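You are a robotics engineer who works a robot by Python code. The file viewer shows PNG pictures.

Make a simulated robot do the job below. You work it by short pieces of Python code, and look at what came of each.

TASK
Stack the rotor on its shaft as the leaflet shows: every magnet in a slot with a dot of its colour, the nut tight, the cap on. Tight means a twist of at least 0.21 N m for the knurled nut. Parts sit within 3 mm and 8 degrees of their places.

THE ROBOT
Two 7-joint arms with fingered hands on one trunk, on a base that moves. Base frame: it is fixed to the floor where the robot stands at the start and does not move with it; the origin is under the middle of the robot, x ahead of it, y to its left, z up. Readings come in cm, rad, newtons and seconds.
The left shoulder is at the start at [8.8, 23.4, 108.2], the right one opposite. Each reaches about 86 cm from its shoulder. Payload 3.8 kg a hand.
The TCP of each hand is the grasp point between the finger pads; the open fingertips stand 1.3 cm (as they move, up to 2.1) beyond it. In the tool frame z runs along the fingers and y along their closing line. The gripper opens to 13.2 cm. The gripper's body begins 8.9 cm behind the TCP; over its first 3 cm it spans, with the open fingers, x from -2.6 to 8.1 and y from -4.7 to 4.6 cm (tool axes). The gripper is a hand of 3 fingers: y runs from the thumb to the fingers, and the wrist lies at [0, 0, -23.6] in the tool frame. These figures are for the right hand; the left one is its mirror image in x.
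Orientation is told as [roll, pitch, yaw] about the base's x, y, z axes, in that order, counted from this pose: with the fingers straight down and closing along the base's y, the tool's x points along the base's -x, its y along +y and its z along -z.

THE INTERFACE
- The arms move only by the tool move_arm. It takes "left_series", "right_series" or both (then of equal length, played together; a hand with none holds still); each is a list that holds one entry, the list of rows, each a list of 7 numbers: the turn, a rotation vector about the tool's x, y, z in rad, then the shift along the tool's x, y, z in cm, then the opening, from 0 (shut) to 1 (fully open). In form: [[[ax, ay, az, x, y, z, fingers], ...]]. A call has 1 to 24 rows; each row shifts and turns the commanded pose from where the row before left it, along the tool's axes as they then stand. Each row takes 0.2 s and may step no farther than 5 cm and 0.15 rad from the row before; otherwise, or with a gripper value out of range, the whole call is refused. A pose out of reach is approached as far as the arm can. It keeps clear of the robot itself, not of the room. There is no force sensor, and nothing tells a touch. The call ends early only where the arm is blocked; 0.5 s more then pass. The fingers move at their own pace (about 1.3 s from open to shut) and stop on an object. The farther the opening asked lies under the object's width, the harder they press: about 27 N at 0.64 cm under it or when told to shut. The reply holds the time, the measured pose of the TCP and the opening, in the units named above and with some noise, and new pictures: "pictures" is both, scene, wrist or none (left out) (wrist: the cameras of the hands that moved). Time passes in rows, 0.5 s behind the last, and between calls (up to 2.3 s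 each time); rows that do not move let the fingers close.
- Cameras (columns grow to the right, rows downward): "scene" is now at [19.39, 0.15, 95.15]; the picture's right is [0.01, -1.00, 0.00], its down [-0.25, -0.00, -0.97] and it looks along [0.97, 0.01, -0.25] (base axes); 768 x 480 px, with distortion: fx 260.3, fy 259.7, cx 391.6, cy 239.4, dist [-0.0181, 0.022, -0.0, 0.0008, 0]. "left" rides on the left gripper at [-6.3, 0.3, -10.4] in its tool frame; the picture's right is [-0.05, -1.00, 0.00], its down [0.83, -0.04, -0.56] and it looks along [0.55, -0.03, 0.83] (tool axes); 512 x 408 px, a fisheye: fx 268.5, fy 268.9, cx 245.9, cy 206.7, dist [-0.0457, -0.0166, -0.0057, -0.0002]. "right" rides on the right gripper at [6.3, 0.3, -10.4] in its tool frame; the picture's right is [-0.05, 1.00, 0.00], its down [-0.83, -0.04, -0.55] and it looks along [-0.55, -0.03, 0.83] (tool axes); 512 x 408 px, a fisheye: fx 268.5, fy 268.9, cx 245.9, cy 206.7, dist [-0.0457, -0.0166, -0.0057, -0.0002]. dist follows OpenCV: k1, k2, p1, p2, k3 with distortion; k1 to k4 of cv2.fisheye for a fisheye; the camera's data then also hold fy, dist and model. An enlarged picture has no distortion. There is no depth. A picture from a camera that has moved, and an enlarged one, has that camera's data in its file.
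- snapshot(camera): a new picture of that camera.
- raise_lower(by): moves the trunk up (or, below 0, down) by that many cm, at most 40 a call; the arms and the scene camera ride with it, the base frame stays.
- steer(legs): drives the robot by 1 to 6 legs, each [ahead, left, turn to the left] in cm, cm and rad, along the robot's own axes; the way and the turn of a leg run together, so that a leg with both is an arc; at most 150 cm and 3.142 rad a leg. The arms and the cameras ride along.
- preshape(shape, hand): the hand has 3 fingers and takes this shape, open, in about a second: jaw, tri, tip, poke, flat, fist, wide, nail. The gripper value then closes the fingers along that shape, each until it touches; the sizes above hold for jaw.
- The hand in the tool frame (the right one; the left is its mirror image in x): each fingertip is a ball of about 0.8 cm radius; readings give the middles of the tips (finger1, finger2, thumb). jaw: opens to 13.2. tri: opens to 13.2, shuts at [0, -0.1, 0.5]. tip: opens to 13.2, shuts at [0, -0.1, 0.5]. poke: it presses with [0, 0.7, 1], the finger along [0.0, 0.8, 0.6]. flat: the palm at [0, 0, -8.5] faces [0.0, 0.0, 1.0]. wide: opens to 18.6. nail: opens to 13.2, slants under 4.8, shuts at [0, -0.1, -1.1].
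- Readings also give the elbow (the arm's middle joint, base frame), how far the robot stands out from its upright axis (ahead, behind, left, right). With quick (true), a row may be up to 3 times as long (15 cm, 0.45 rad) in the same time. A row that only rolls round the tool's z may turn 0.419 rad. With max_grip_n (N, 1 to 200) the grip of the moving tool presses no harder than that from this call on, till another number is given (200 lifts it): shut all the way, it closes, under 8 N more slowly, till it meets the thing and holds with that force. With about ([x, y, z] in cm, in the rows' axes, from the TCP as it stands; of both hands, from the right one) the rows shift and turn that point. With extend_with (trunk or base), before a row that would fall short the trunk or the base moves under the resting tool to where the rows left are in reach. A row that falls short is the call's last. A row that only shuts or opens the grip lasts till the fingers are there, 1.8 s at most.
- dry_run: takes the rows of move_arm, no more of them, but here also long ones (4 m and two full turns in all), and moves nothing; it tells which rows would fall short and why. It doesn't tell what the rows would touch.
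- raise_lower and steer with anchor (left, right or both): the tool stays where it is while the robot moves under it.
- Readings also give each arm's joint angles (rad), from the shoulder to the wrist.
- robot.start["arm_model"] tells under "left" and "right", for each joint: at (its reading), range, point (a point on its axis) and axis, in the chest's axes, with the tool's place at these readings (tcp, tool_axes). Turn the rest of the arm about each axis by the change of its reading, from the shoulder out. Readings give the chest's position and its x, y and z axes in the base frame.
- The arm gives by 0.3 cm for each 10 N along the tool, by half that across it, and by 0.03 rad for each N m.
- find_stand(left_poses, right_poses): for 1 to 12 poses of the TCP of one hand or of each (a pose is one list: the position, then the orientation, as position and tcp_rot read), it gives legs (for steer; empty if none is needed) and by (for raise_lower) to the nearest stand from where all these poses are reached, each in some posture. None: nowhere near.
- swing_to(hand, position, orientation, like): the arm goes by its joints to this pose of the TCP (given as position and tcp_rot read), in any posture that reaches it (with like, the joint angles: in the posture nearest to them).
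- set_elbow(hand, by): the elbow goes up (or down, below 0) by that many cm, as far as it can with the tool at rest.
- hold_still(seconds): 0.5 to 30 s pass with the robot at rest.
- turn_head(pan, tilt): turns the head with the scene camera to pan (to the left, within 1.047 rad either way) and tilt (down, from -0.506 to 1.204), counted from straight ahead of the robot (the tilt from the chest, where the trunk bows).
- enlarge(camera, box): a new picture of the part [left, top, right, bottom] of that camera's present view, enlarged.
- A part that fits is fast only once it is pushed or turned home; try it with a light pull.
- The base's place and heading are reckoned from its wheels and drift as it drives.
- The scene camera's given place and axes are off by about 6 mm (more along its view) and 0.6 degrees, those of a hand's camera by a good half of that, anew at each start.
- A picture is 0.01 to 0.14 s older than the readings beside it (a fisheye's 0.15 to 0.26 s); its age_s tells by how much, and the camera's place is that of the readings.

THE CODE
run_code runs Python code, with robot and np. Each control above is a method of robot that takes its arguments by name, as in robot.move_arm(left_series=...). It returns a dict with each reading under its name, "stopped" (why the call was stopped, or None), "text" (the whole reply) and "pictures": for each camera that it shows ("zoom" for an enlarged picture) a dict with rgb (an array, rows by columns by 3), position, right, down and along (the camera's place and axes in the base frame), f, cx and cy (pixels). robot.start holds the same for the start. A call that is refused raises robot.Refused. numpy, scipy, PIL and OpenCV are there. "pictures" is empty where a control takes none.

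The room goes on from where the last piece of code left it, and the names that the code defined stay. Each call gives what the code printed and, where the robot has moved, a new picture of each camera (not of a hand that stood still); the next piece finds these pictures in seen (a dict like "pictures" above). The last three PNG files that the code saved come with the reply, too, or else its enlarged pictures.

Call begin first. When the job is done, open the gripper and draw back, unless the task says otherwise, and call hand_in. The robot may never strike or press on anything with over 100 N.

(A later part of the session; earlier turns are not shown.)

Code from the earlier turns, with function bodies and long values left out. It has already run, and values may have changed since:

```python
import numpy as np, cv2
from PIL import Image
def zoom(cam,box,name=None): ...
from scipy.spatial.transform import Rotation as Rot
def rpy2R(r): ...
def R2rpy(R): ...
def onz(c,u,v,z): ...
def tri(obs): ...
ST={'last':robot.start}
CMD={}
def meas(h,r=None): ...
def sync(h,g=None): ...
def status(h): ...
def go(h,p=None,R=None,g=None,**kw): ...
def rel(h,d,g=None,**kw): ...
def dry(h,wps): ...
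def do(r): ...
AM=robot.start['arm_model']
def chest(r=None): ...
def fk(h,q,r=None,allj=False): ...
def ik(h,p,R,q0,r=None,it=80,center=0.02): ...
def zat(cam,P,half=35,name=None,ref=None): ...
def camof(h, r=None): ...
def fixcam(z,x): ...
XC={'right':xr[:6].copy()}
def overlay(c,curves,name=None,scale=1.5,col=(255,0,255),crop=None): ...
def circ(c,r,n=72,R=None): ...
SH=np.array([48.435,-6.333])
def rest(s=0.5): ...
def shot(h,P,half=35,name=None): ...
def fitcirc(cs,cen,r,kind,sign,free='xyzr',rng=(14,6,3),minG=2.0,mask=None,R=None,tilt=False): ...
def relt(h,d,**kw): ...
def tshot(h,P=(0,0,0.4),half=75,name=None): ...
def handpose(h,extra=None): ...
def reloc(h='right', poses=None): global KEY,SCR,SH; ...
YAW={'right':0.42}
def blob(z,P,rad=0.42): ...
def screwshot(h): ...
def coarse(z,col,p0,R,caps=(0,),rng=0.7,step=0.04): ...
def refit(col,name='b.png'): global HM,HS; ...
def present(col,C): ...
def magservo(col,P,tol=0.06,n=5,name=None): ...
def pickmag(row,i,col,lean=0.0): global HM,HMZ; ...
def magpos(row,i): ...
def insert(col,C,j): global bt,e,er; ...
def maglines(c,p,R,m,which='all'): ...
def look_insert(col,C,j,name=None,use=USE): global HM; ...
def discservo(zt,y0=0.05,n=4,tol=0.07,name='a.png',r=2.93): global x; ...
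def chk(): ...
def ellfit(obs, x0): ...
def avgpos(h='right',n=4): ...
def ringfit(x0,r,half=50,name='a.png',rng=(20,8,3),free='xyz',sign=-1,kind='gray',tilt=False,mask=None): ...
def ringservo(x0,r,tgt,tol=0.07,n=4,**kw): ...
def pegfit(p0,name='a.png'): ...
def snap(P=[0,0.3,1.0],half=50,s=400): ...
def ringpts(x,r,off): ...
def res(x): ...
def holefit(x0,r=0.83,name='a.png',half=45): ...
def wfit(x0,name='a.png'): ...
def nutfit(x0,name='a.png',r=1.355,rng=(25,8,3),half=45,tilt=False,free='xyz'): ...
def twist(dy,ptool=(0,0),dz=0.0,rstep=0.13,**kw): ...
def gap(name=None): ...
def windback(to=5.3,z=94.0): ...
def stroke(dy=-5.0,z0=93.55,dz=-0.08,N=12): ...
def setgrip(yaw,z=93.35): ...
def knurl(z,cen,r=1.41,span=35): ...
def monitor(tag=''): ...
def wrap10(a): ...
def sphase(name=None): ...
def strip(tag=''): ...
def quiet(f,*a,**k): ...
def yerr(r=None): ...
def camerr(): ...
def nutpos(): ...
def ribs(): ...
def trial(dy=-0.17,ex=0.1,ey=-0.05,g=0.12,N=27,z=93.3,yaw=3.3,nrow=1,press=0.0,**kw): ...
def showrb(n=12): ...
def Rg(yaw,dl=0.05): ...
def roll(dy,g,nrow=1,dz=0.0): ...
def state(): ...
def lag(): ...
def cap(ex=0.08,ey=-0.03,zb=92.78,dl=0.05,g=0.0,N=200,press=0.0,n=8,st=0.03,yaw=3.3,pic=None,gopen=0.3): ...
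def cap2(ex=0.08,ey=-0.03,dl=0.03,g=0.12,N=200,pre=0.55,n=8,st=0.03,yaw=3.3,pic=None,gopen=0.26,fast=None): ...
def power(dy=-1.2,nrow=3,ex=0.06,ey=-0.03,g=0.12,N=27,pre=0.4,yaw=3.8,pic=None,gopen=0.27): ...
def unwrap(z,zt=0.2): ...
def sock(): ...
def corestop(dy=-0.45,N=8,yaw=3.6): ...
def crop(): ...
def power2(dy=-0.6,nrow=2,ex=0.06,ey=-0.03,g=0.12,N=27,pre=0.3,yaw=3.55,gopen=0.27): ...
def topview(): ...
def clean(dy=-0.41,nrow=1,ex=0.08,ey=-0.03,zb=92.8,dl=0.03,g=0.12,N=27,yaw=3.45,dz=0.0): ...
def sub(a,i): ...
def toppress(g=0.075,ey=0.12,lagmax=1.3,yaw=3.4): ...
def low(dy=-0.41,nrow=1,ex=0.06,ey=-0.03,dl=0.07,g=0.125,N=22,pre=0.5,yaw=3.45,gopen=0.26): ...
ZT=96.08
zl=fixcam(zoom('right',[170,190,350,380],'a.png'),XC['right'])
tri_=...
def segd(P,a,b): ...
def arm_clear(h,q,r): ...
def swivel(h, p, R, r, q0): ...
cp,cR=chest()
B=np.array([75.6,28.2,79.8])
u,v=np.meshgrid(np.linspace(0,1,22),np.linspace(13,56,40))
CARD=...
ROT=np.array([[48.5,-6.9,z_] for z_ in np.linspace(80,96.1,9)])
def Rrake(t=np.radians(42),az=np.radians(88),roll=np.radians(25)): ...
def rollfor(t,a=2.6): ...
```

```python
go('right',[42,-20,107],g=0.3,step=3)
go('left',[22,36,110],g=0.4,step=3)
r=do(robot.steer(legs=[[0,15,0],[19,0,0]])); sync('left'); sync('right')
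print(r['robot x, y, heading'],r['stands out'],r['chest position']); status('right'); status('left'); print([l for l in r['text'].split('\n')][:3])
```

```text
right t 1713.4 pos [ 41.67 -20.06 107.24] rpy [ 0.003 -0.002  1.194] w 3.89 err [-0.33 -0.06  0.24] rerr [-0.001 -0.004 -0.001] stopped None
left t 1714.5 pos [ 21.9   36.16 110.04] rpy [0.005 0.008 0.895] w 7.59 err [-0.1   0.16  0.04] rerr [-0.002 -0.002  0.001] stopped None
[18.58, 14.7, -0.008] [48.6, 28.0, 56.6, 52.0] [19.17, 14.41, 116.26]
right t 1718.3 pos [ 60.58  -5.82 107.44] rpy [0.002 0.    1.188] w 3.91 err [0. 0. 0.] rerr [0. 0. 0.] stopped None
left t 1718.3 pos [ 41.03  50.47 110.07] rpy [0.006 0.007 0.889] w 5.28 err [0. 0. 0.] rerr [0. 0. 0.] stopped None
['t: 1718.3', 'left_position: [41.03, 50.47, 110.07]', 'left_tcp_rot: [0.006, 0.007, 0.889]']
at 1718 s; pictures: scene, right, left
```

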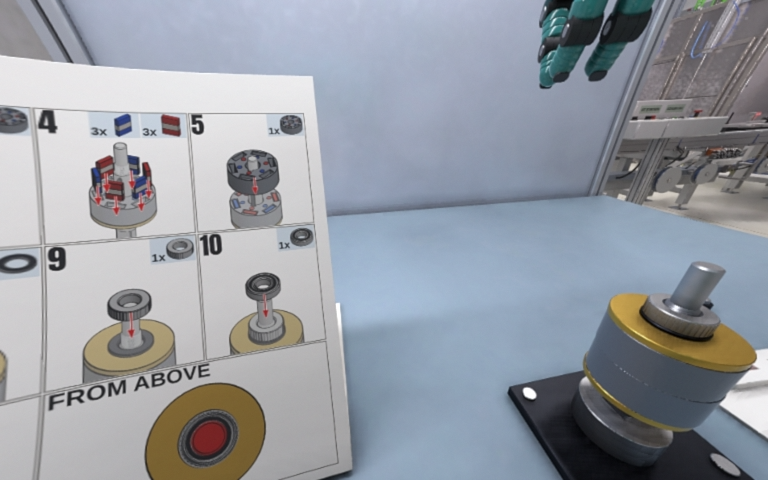

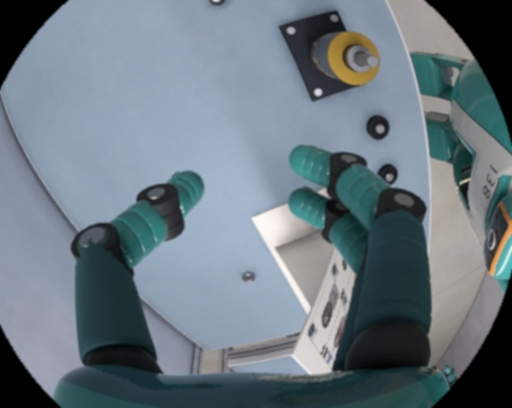

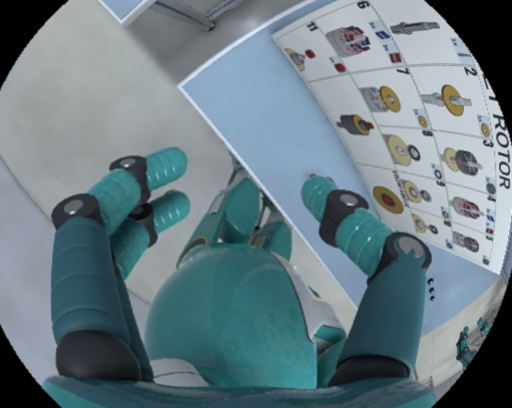

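```python
def Rrk(t=55,az=92,rl=-25): return Rrake(np.radians(t),np.radians(az),np.radians(rl))
zA=fixcam(zoom('right',[220,190,330,300],'c.png'),XC['right'])
Rr=Rrk(); print(R2rpy(Rr))
dry('right',[([72,-2,100],None,None),([73,8,90],Rr,None),([75,29.5,84],None,None),([75,29.5,81.6],None,None),([70,2,81.6],None,None)])
go('right',[72,-2,100],step=3); go('right',[73,8,90],Rr,g=0.3,step=2.5); rest()
print(ST['last']['right_joint angles'],ST['last']['right_elbow'])
```

```text
[ 0.543  0.837 -0.853]
every row is in reach
right fingertips at the last pose, as now bent (base frame): [[72.0, 3.9, 83.0], [73.1, 2.6, 81.2], [67.4, 1.6, 80.2]]
right t 1719.7 pos [72.01 -1.8  99.95] rpy [0.004 0.    1.189] w 3.91 err [ 0.01  0.2  -0.05] rerr [0.001 0.002 0.001] stopped None
right t 1723.8 pos [73.05  7.92 89.85] rpy [ 0.544  0.84  -0.85 ] w 3.91 err [ 0.05 -0.08 -0.15] rerr [0.003 0.002 0.003] stopped None
[1.33, 0.929, -1.216, 1.335, -0.757, 0.927, 2.908] [49.57, -27.32, 109.88]
at 1724 s; pictures: scene, right, c.png
```

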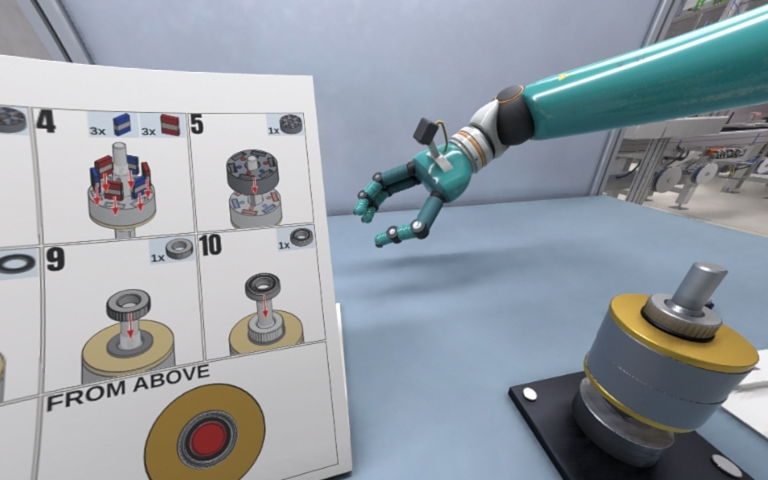

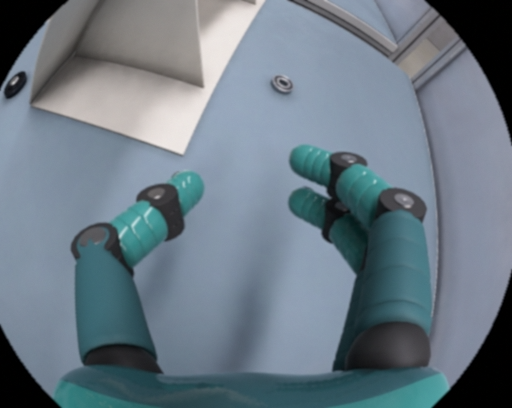

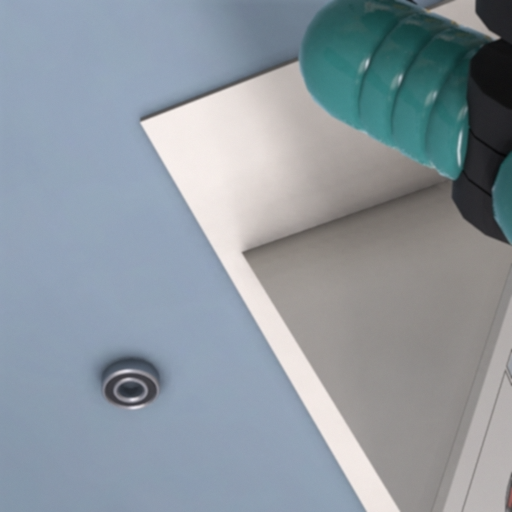

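```python
cn=camof('right'); zb=shot('right',[75,27,80.7],22,'a.png')
print('base corner',onz(cn,183,153,80.3),onz(zA,141,121,80.3),'brace',onz(cn,203,87,80.3),onz(zA,243,252,80.3),'front',onz(cn,32,103,80.3))
print('bearing',onz(cn,283,84,80.75),onz(zA,131,389,80.75),tri([(cn,283,84),(zA,131,389)]))
sc=fixcam(seen['scene'],XC['scene']); print('top corner',onz(sc,313,76,106.6),'front corner',onz(sc,352,470,80.3),'shaft top',onz(sc,708,268,ZT))
q=np.array(ST['last']['right_joint angles'])
for P in [[74,16,86],[75,24,84.5],[75,30,84],[75,30,81.6]]:
    q,e,m=ik('right',np.array(P,float),Rr,q,center=0.0); p_,R_,pts,axs=fk('right',q,None,True); a=arm_clear('right',q,None)
    print(P,'err %.2f marg %.2f card %.1f %.1f rotor %.1f'%(e,m,a[0],a[1],min(segd(ROT,pts[3],pts[5]),segd(ROT,pts[1],pts[3]))),a[2].round(0),q.round(2))
```

```text
base corner [68.757 14.26  80.3  ] [68.884 13.907 80.3  ] brace [67.552 22.533 80.3  ] [67.703 22.248 80.3  ] front [49.908 14.095 80.3  ]
bearing [75.507 27.678 80.75 ] [75.59  27.798 80.75 ] (array([75.525, 27.677, 80.806]), [0.048848313580678294, 0.04884831358066347])
top corner [ 65.878  13.806 106.6  ] front corner [49.859 13.528 80.3  ] shaft top [47.766 -5.943 96.08 ]
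[74, 16, 86] err 0.00 marg 0.07 card 20.7 14.9 rotor 16.2 [ 52. -21. 107.] [ 1.36  0.71 -1.27  1.19 -0.81  0.84  2.93]
[75, 24, 84.5] err 0.00 marg 0.06 card 15.4 10.0 rotor 12.8 [ 54. -14. 106.] [ 1.41  0.48 -1.29  0.99 -0.83  0.81  2.94]
[75, 30, 84] err 0.00 marg 0.06 card 10.9 8.9 rotor 11.1 [ 54.  -8. 106.] [ 1.45  0.3  -1.3   0.81 -0.83  0.8   2.94]
[75, 30, 81.6] err 0.00 marg 0.13 card 11.0 8.6 rotor 9.6 [ 53.  -6. 105.] [ 1.42  0.25 -1.28  0.71 -0.82  0.82  2.87]
at 1724 s; pictures: a.png
```

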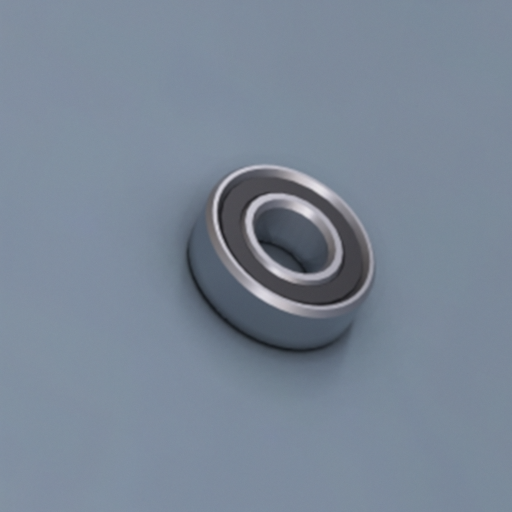

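```python
ROT=np.array([[48.0,-6.3,z_] for z_ in np.linspace(80,96.1,9)])
CARD=np.vstack([CARD,[[65.5,13.5,107.5]]])
def clr():
    q=np.array(ST['last']['right_joint angles']); p_,R_,pts,axs=fk('right',q,None,True); a=arm_clear('right',q,None)
    rr=min(segd(ROT,pts[3],pts[5]),segd(ROT,pts[1],pts[3])); print('TCP',meas('right')[0],'card %.1f %.1f rotor %.1f'%(a[0],a[1],rr),'elbow',ST['last']['right_elbow'],'q7',q[6]); return a[0],a[1],rr
do(robot.set_elbow(hand='right',by=6)); clr()
Rr=Rrk(55,92,-22)
print([(Rr@np.array(q)).round(2) for q in [[-1.2,1.26,0.5],[0,-1.36,0.4],[1.2,1.26,0.5]]])
for P in [[74.5,15,86],[75.3,21,84.8],[75.3,26,84.8]]:
    go('right',P,Rr,g=0.075,step=2,quiet=True); c_=clr()
    if c_[0]<9 or c_[2]<10: break
do(robot.turn_head(pan=-0.2,tilt=0.25));
```

```text
TCP [73.08  7.88 89.85] card 26.4 18.2 rotor 23.3 elbow [51.16, -26.14, 115.75] q7 2.639
[array([ 1.62,  0.1 , -0.81]), array([-1.26, -0.01, -0.65]), array([0.67, 1.34, 1.01])]
TCP [74.57 15.12 85.99] card 21.6 15.9 rotor 19.6 elbow [53.65, -20.12, 112.59] q7 2.688
TCP [75.47 21.11 84.82] card 17.4 11.9 rotor 17.4 elbow [54.66, -14.51, 111.2] q7 2.716
TCP [75.35 26.11 84.76] card 13.5 9.6 rotor 16.3 elbow [55.14, -10.92, 110.89] q7 2.756
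at 1731 s; pictures: scene, right
```

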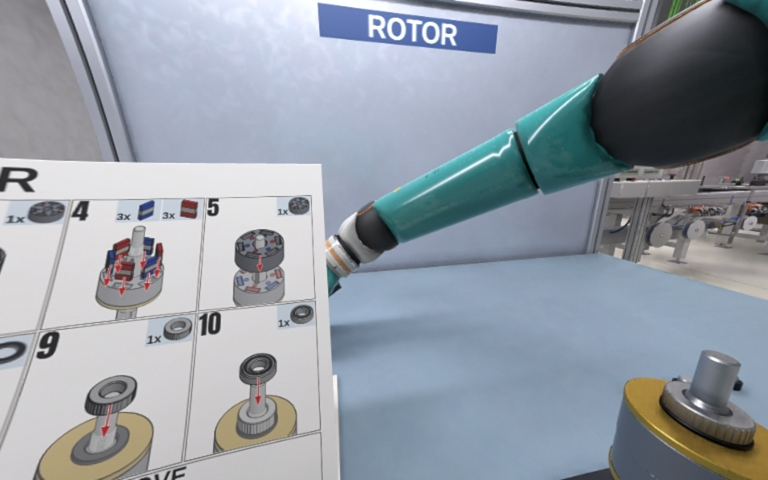

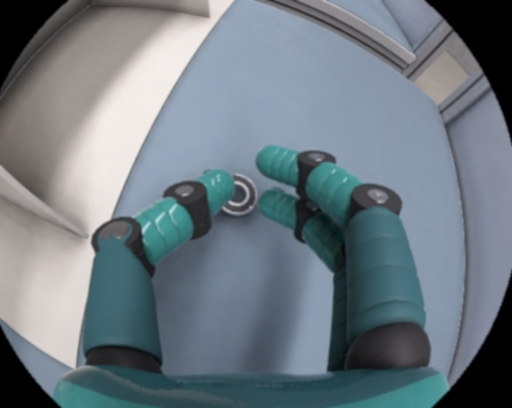

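```python
go('right',[75.3,30.0,84.0],step=1.5,quiet=True); clr(); rest()
zb=shot('right',[75.5,27.7,80.8],45,'c.png')
go('right',[75.3,30.0,82.5],step=0.75,quiet=True); pa=avgpos(n=3); clr()
rel('right',[75.3-pa[0],0,81.82-pa[2]],step=0.4,quiet=True); pa=avgpos(n=3); print(pa); clr()
zb=shot('right',[75.5,28.5,80.8],60,'a.png')
```

```text
TCP [75.38 30.21 83.89] card 10.4 9.2 rotor 14.6 elbow [54.7, -6.51, 109.17] q7 2.765
TCP [75.44 30.13 82.34] card 10.4 9.0 rotor 13.4 elbow [54.37, -5.79, 108.26] q7 2.733
[75.27  30.13  81.777]
TCP [75.27 30.13 81.78] card 10.4 8.9 rotor 13.0 elbow [54.55, -5.5, 107.9] q7 2.724
at 1737 s; pictures: scene, right, c.png, a.png
```

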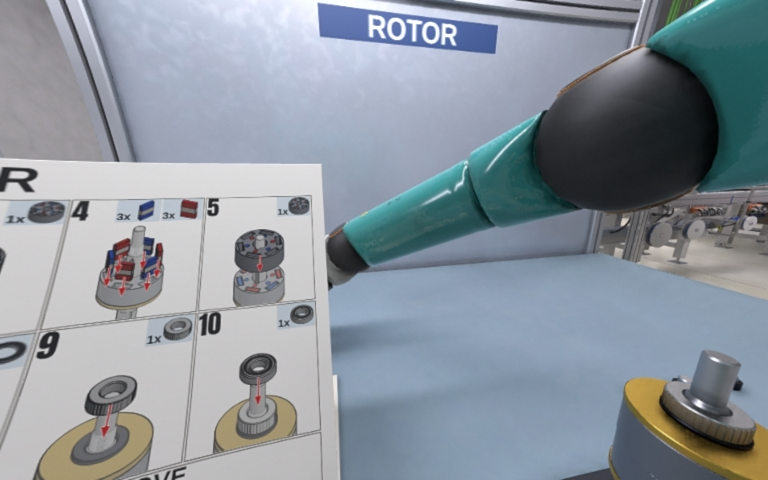

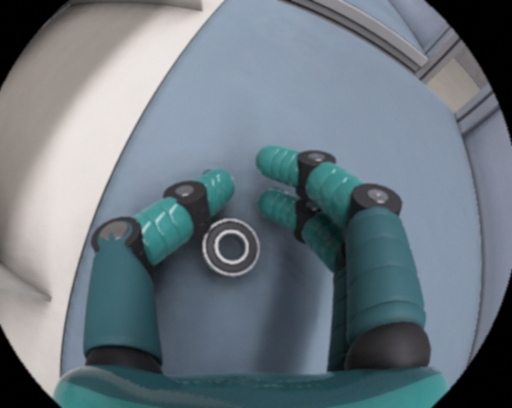

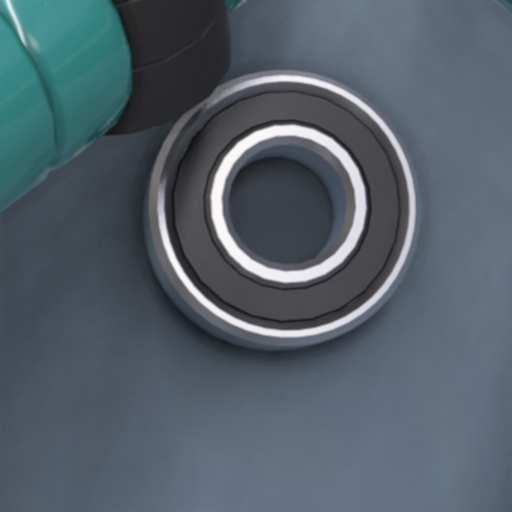

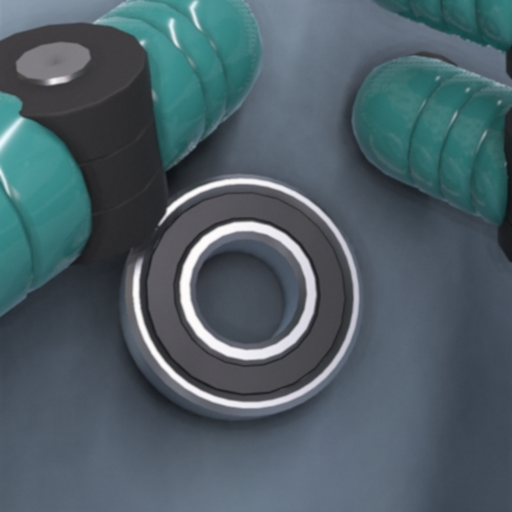

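```python
ims=[]
for dy in [2,3]:
    rel('right',[-0.05*dy,-dy,0],step=0.5,quiet=True); rest(); clr(); ims.append(tshot('right',[-1.5,-0.3,-0.5],65)['rgb'])
Image.fromarray(np.hstack(ims)).save('a.png')
```

```text
TCP [75.19 28.09 81.76] card 12.3 8.7 rotor 13.6 elbow [54.98, -7.86, 108.23] q7 2.716
TCP [74.96 25.04 81.88] card 14.7 9.1 rotor 14.6 elbow [54.75, -10.78, 108.7] q7 2.698
at 1741 s; pictures: scene, right, a.png
```

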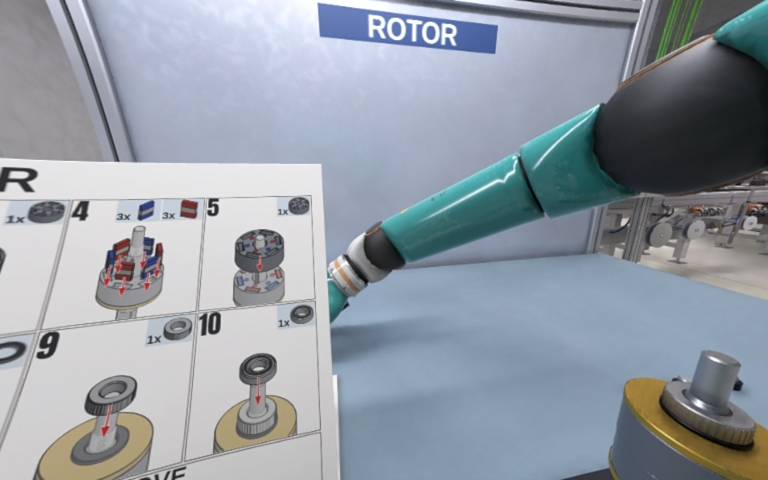

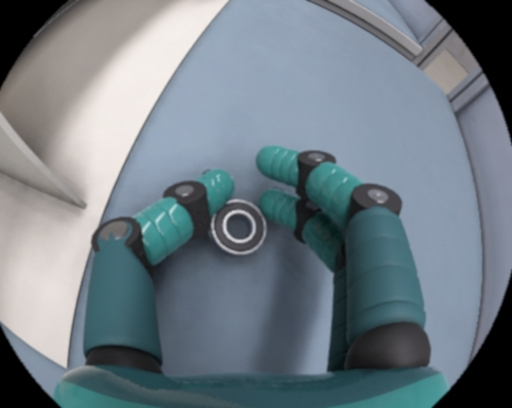

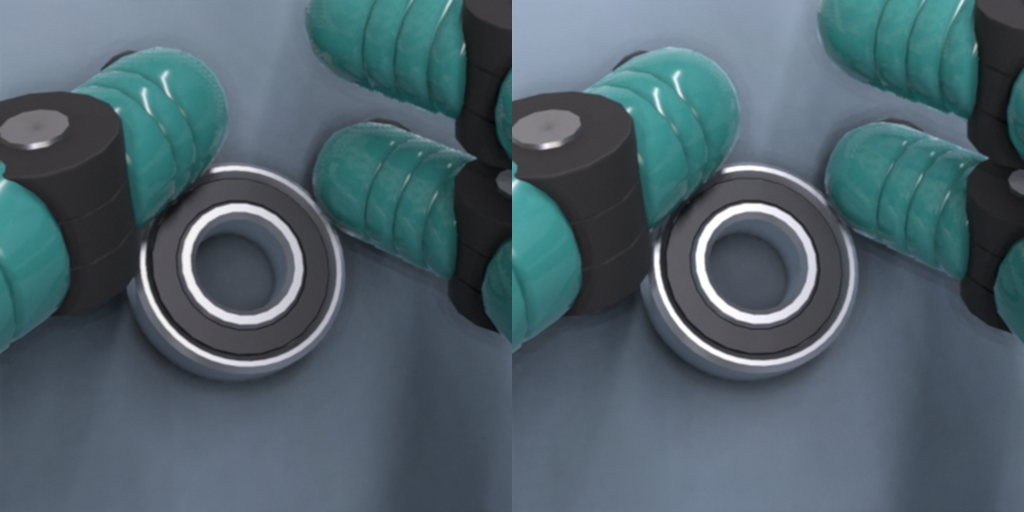

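```python
ims=[]
for dd in [(-0.25,-5),(-0.3,-5),(-0.8,-5),(-1.2,-5),(-1.2,-5)]:
    rel('right',[dd[0],dd[1],0],step=0.8,quiet=True); pa=avgpos(n=2); clr(); ims.append(cv2.resize(tshot('right',[-1.5,-0.3,-0.5],65)['rgb'],(360,360)))
    if abs(pa[2]-81.8)>0.08: rel('right',[0,0,81.8-pa[2]],quiet=True)
Image.fromarray(np.hstack(ims)).save('a.png')
```

```text
TCP [74.63 19.99 81.99] card 18.6 11.8 rotor 15.9 elbow [54.23, -15.21, 109.58] q7 2.66
TCP [74.42 14.96 81.66] card 22.6 15.6 rotor 17.1 elbow [53.09, -18.96, 109.5] q7 2.608
TCP [73.67 10.07 81.83] card 26.4 19.8 rotor 18.8 elbow [52.43, -22.75, 110.15] q7 2.562
TCP [72.45  4.97 81.77] card 30.3 22.4 rotor 20.6 elbow [50.51, -26.17, 110.94] q7 2.51
TCP [71.25  0.1  81.71] card 34.6 25.3 rotor 22.7 elbow [48.56, -28.94, 111.16] q7 2.452
at 1756 s; pictures: scene, right, a.png
```

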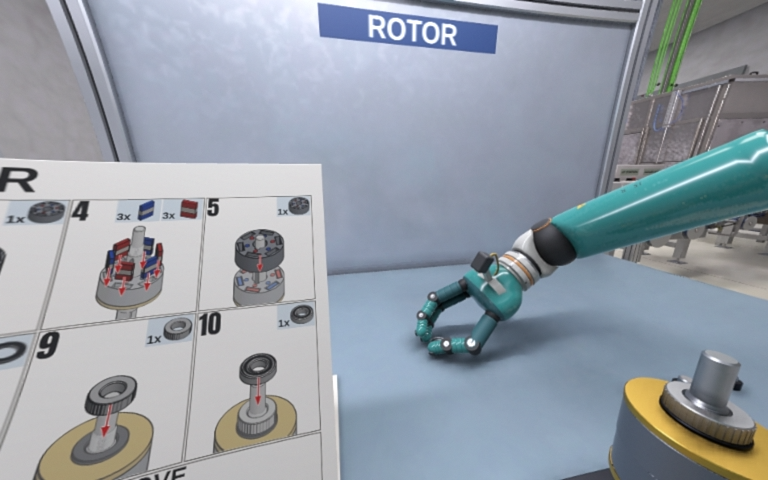

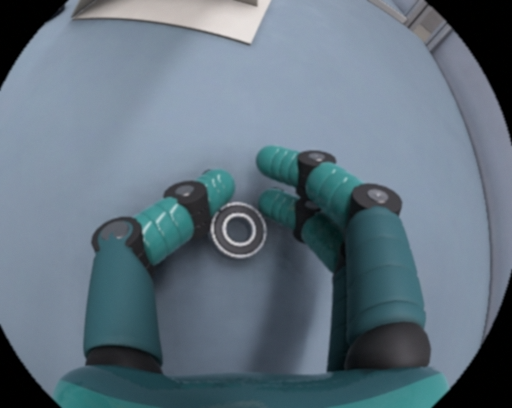

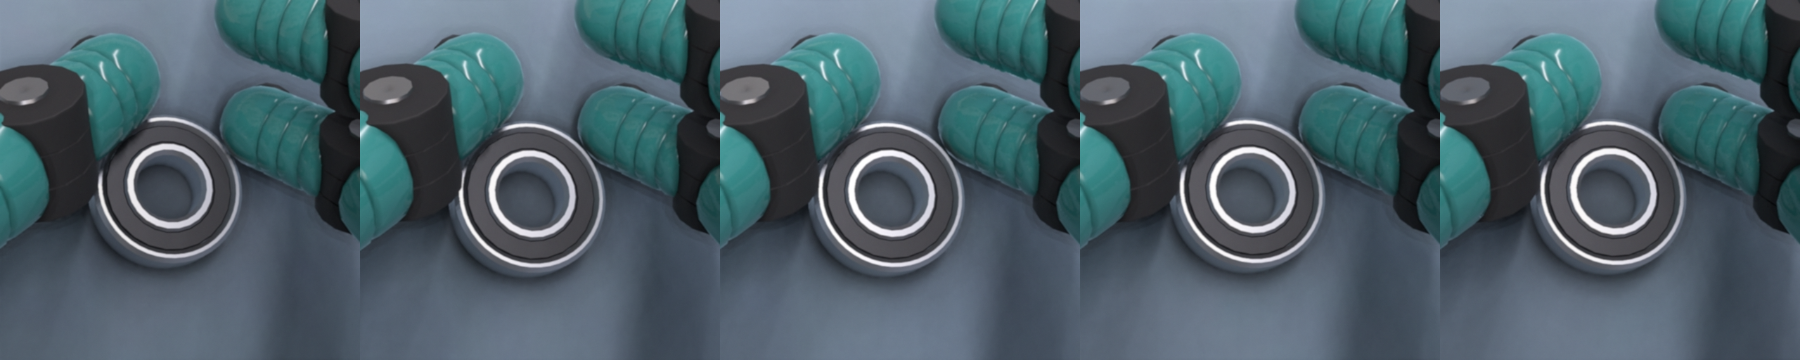

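```python
zb0=shot('right',[71.5,-1.5,80.8],50)
rel('right',[0,0.6,0.4],step=0.4,quiet=True); rel('right',[0,0,7],step=1.5,quiet=True)
go('right',[71.5,-1.5,88],rpy2R([0,0,0.3]),step=2.5,quiet=True); YAW['right']=0.3
do(robot.preshape(shape='nail',hand='right')); CMD['right']['g']=1
go('right',[71.5,-1.5,84],g=0.3,step=2); rest(); clr()
zb1=shot('right',[71.5,-1.5,80.8],40,'a.png'); zbc=fixcam(zat('scene',[71.5,-1.5,80.5],16,'b.png'),XC['scene'])
```

```text
right t 1763.2 pos [71.62 -1.46 83.92] rpy [ 0.004 -0.005  0.296] w 8.98 err [ 0.12  0.04 -0.08] rerr [ 0.005 -0.004 -0.004] stopped None
TCP [71.59 -1.46 83.89] card 16.1 16.1 rotor 24.0 elbow [53.5, -19.8, 122.72] q7 2.182
at 1764 s; pictures: scene, right, a.png, b.png
```

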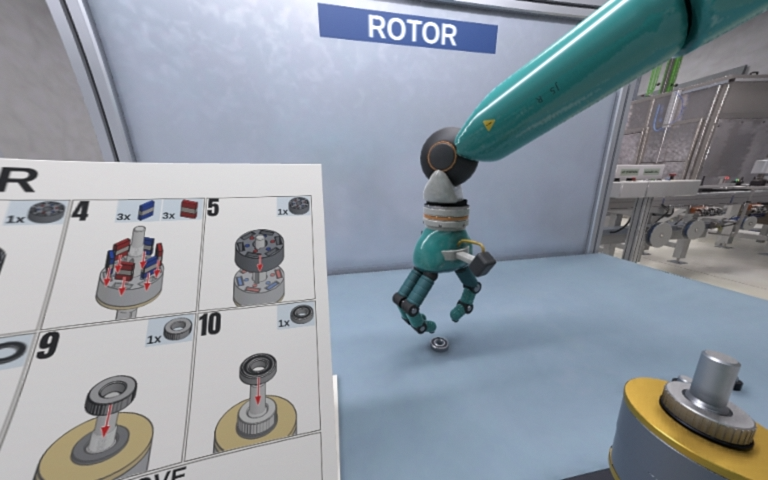

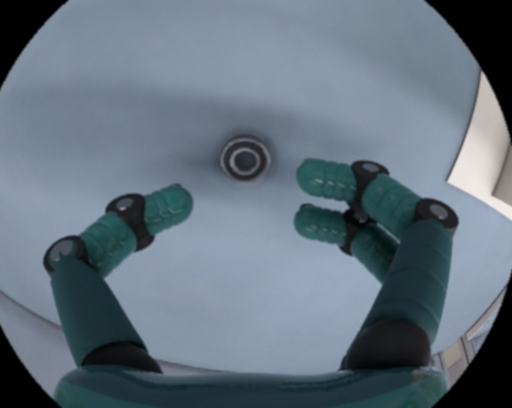

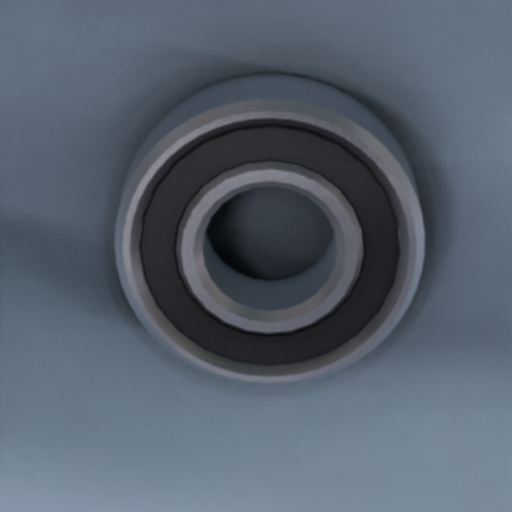

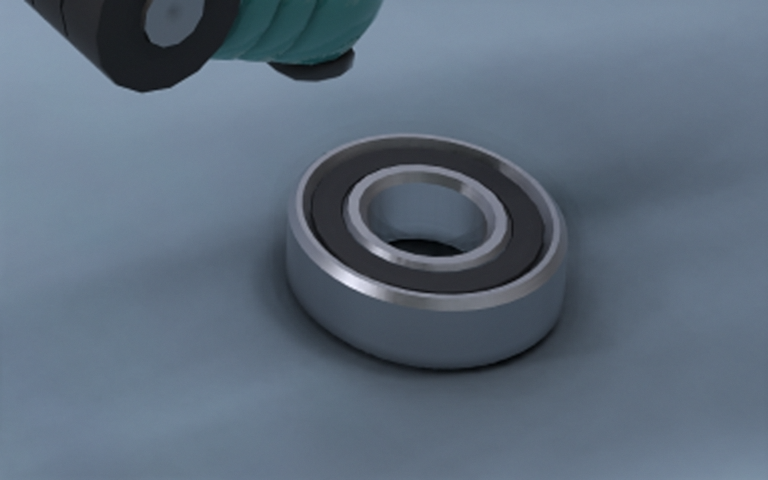

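```python
b0=onz(zb1,269,250,80.8)
BI=fitcirc([zb1],b0,0.82,'gray',1,free='xyr',rng=(8,4,3)); 
overlay(zb1,[circ(BI[:3],BI[3]),circ(BI[:3]-[0,0,0.08],1.4),circ(BI[:3]-[0,0,0.08],0.6),circ(BI[:3]-[0,0,0.72],1.4)],'c.png',1.3)
RBI=BI[3]
def bfit(x0,name='a.png',rng=(12,6,3),half=42,tilt=False):
    z=tshot('right',x0[:3],half); y=fitcirc([z],x0[:3],RBI,'gray',1,free='xyz',rng=rng,tilt=tilt)
    if name: overlay(z,[circ(y[:3],RBI),circ(y[:3]+[0,0,0.08],1.4)],name,1.3)
    return y
pa=avgpos(n=3); Rm=meas('right')[1]; t=Rm.T@(BI[:3]-pa); print(t)
relt('right',[t[0],t[1]-0.03,0],quiet=True); rel('right',[0,0,80.25-pa[2]],step=0.8,quiet=True); pa=avgpos(n=3); print(pa)
xb=bfit([0,0.03,pa[2]-80.8],rng=(25,10,3))
zat('scene',[71.5,-1.5,80.5],20,'b.png');
```

```text
circle [71.64  -1.383 80.8    0.796] n [112] med 0.25
[-0.045  0.066  3.097]
[71.79  -1.28  80.297]
circle [ 0.158 -0.163 -0.554  0.796] n [120] med 0.22
at 1769 s; pictures: scene, right, c.png, a.png, b.png
```

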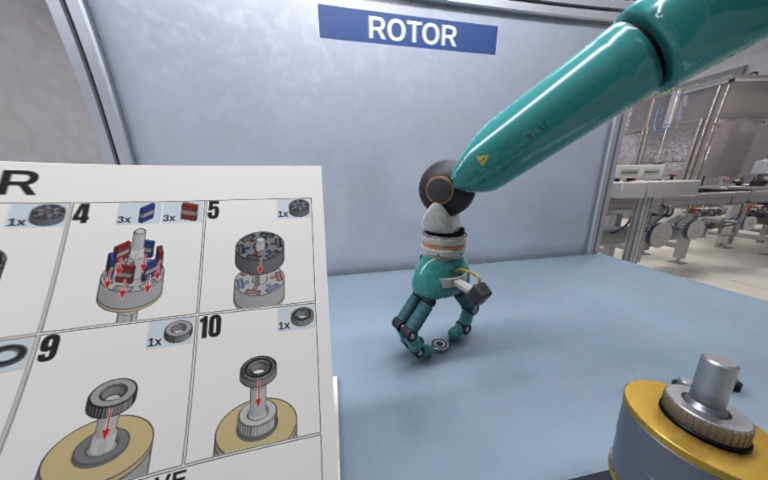

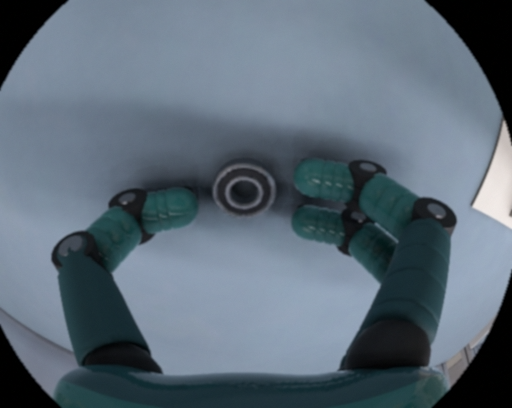

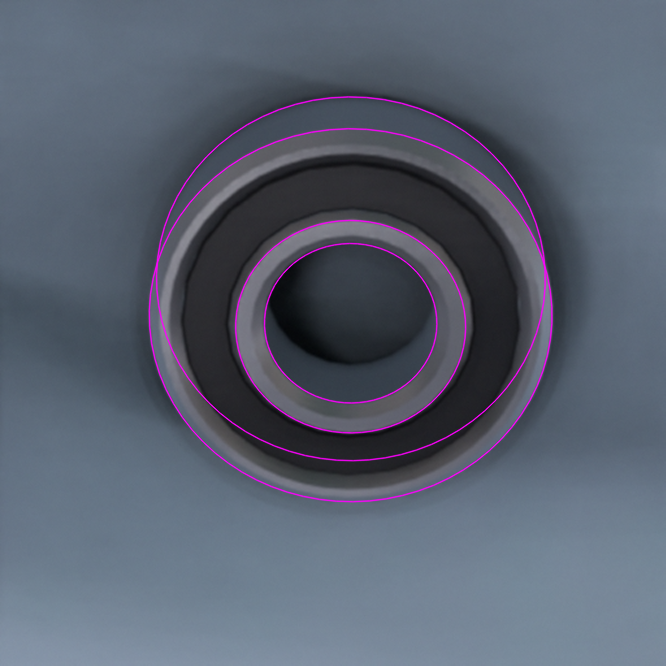

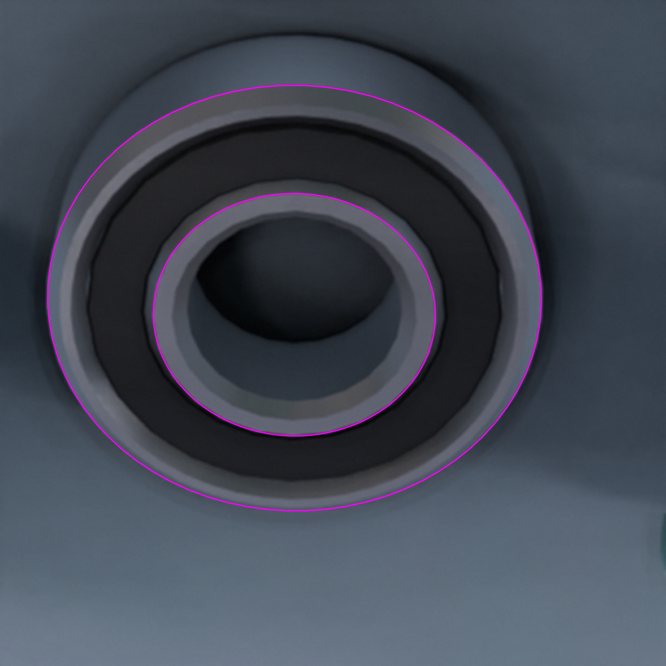

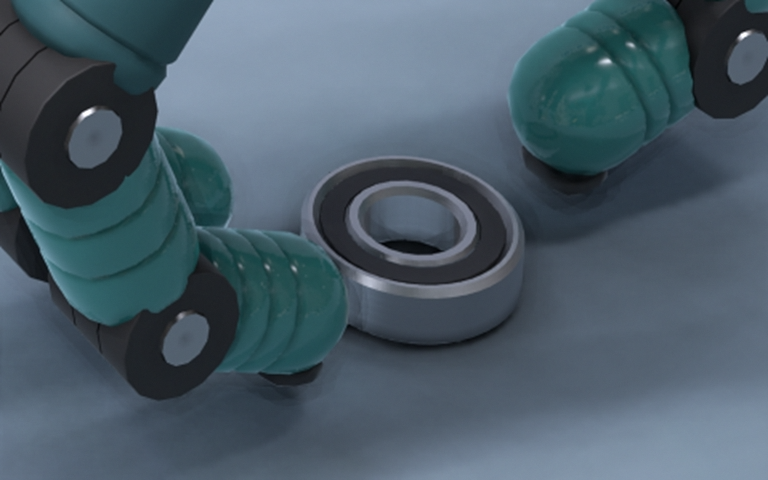

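```python
relt('right',[0.14,-0.17,0.25],step=0.2,quiet=True); rest(); xb=bfit([0,0.0,-0.8],name=None,rng=(20,8,3))
relt('right',[xb[0]*0.7,(xb[1]-0.02)*0.7,xb[2]+1.06],step=0.15,quiet=True); pa=avgpos(n=2); print(pa); xb=bfit([0,0.0,-1.0],name=None,rng=(20,8,3))
go('right',g=0.0,max_grip_n=5); rest(1.0); print(ST['last']['right_fingertips'])
xb=bfit([0,-0.1,xb[2]],name=None,tilt=True,rng=(20,8,3))
rel('right',[0,0,0.8],step=0.4); rest(1.0)
xb=bfit(xb,tilt=True); zat('scene',[71.5,-1.5,81.2],20,'b.png'); rest(4); xb=bfit(xb,name=None,tilt=True)
```

```text
circle [ 0.385  0.049 -1.289  0.796] n [110] med 0.32
[71.395 -1.605 80.175]
circle [ 0.106 -0.024 -1.102  0.796] n [110] med 0.29
right t 1773.4 pos [71.39 -1.61 80.2 ] rpy [ 0.003 -0.008  0.298] w 1.76 err [ 0.204  0.106 -0.132] rerr [ 0.005 -0.007 -0.002] stopped None
[[1.22, 1.42, -1.11], [-1.19, 1.77, -1.04], [0.0, -2.1, -1.18]]
circle [ 0.09  -0.215 -1.059  0.796  0.012  0.005] n [107] med 0.3
right t 1775.1 pos [71.38 -1.54 80.97] rpy [ 0.004 -0.005  0.297] w 1.72 err [ 0.194  0.176 -0.162] rerr [ 0.005 -0.004 -0.003] stopped None
circle [ 0.107 -0.185 -1.084  0.796  0.029  0.01 ] n [109] med 0.28
circle [ 0.107 -0.186 -1.084  0.796  0.029  0.01 ] n [109] med 0.32
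at 1780 s; pictures: scene, right, a.png, b.png
```

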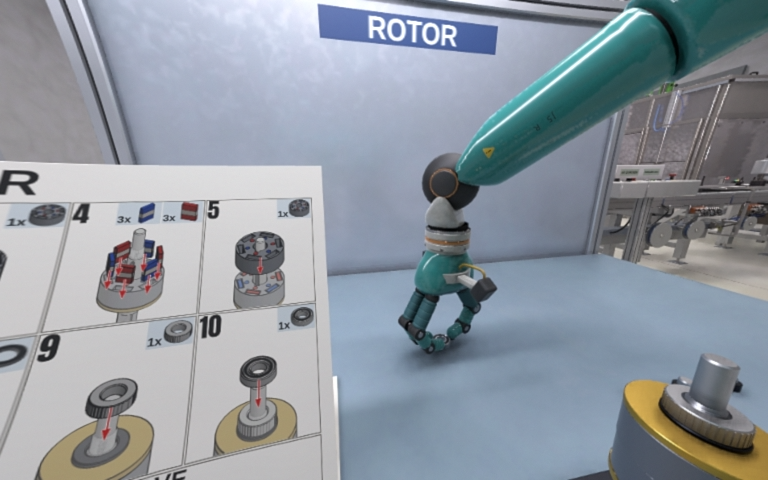

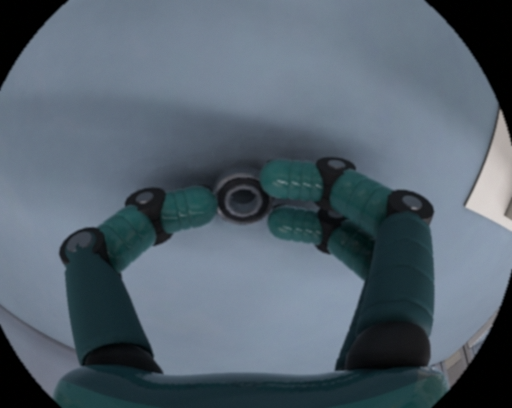

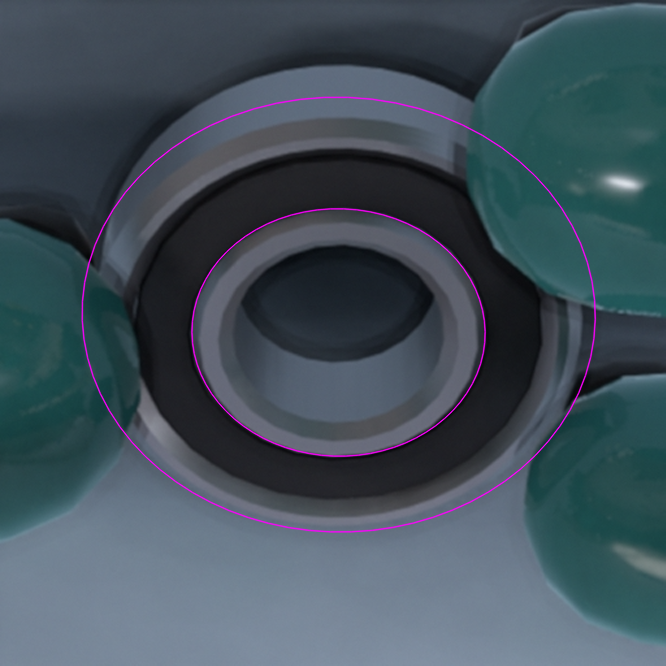

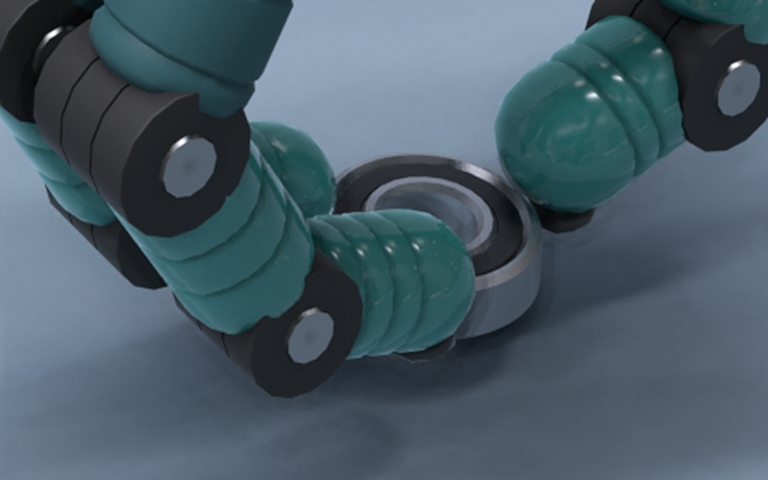

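```python
zref=tshot('right',[0,-0.15,-0.6],42)
rel('right',[0,0,4],step=1,quiet=True); go('right',[66,-12,102],rpy2R([0,0,0.8]),step=2.5,quiet=True); YAW['right']=0.8
r=do(robot.steer(legs=[[-19,0,0]])); sync('left'); sync('right'); print(r['robot x, y, heading']); status('right')
z2=tshot('right',[0,-0.15,-0.6],42); Image.fromarray(np.hstack([zref['rgb'],z2['rgb']])).save('a.png')
do(robot.turn_head(pan=-0.6,tilt=0.4));
```

```text
[-0.27, 14.52, -0.017]
right t 1785.6 pos [ 46.83 -12.1  101.59] rpy [ 0.004 -0.003  0.792] w 1.66 err [0. 0. 0.] rerr [0. 0. 0.] stopped None
at 1787 s; pictures: scene, right, left, a.png
```

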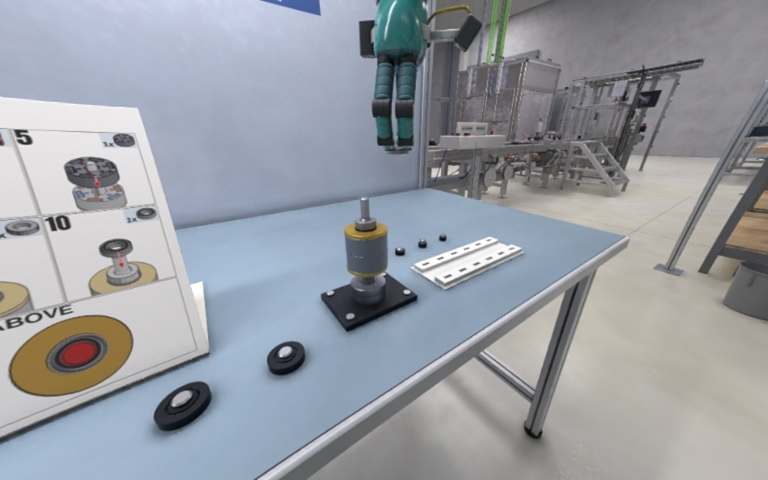

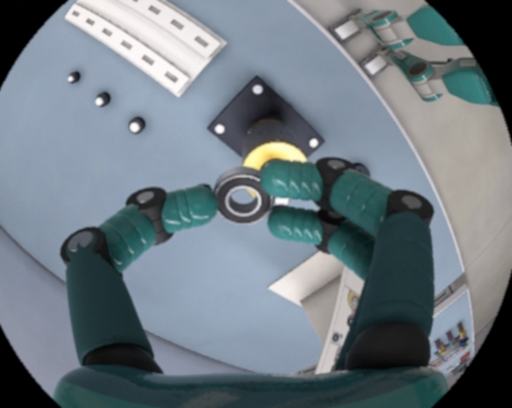

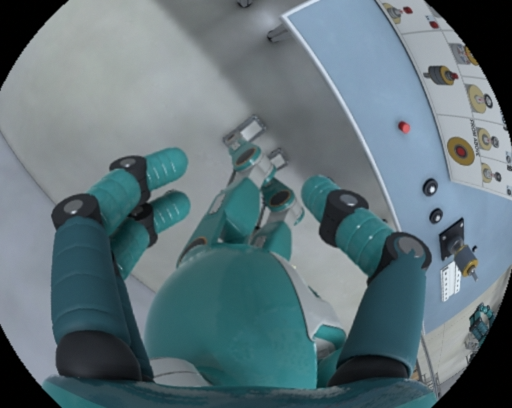

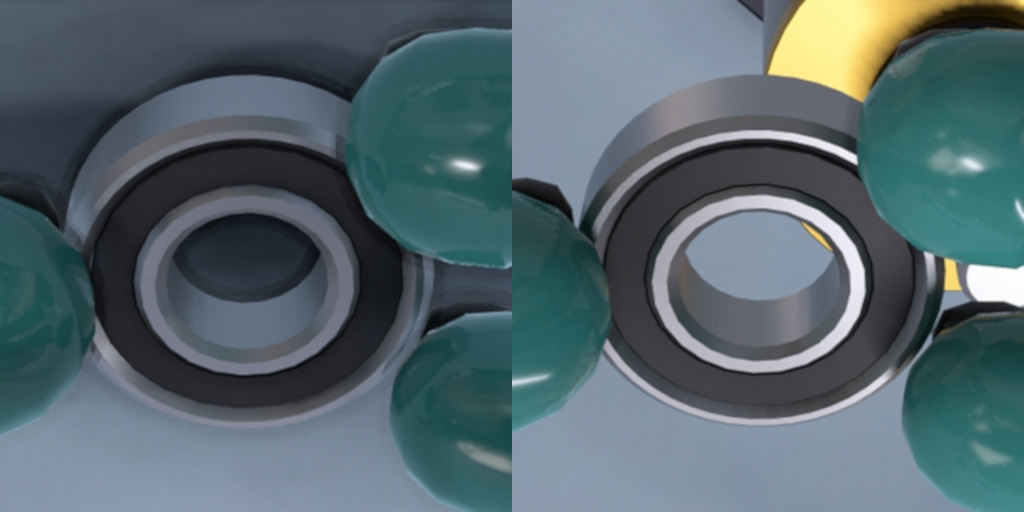

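```python
oldSH=SH.copy()
xr=reloc('right',[([48.5,-6.9,101],[0,0,0.4]),([48.5,-6.9,101],[0,0,1.5]),([48.5,-6.9,101],[0,0,1.0])]); YAW['right']=1.0
TG=np.r_[SH+[0.06,0.02],0]; print(oldSH,SH,TG)
pp,Rh,a2=handpose('right')
z=tshot('right',[0,-0.15,-0.6],36)
y1=fitcirc([z],[-0.12,-0.19,-0.62],0.796,'gray',1,free='xyz',rng=(6,3,2),tilt=True)
y2=fitcirc([z],y1[:3],0.68,'gray',-1,free='xyr',rng=(6,3,2))
Rb=Rot.from_rotvec([y1[4],y1[5],0]).as_matrix()
overlay(z,[circ(y1[:3],0.796,120,Rb),circ(y1[:3]+Rb[:,2]*0.08,1.4,120,Rb),circ(y1[:3]+Rb[:,2]*0.72,1.4,120,Rb),circ(y1[:3]+Rb[:,2]*0.72,0.6,120,Rb),circ(y1[:3]+Rb[:,2]*0.08,0.6,120,Rb)],'a.png',1.6)
cs=fixcam(zat('scene',pp+[0,0,0.3],16,'b.png'),XC['scene'])
```

```text
reloc [-0.193 -0.518 -0.007] [3, 2, 3] 1.5257911672373567
[48.521 -6.906] [48.327 -7.424] [48.387 -7.404  0.   ]
handpose [ 48.767  -6.822 101.089] [0.003 0.001 1.   ] rms 0.08959849325449445 reading [ 48.5   -6.9  101.03]
circle [-0.122 -0.199 -0.727  0.796  0.018 -0.058] n [73] med 0.33
circle [-0.169 -0.198 -0.727  0.672] n [118] med 0.58
at 1793 s; pictures: scene, right, a.png, b.png
```

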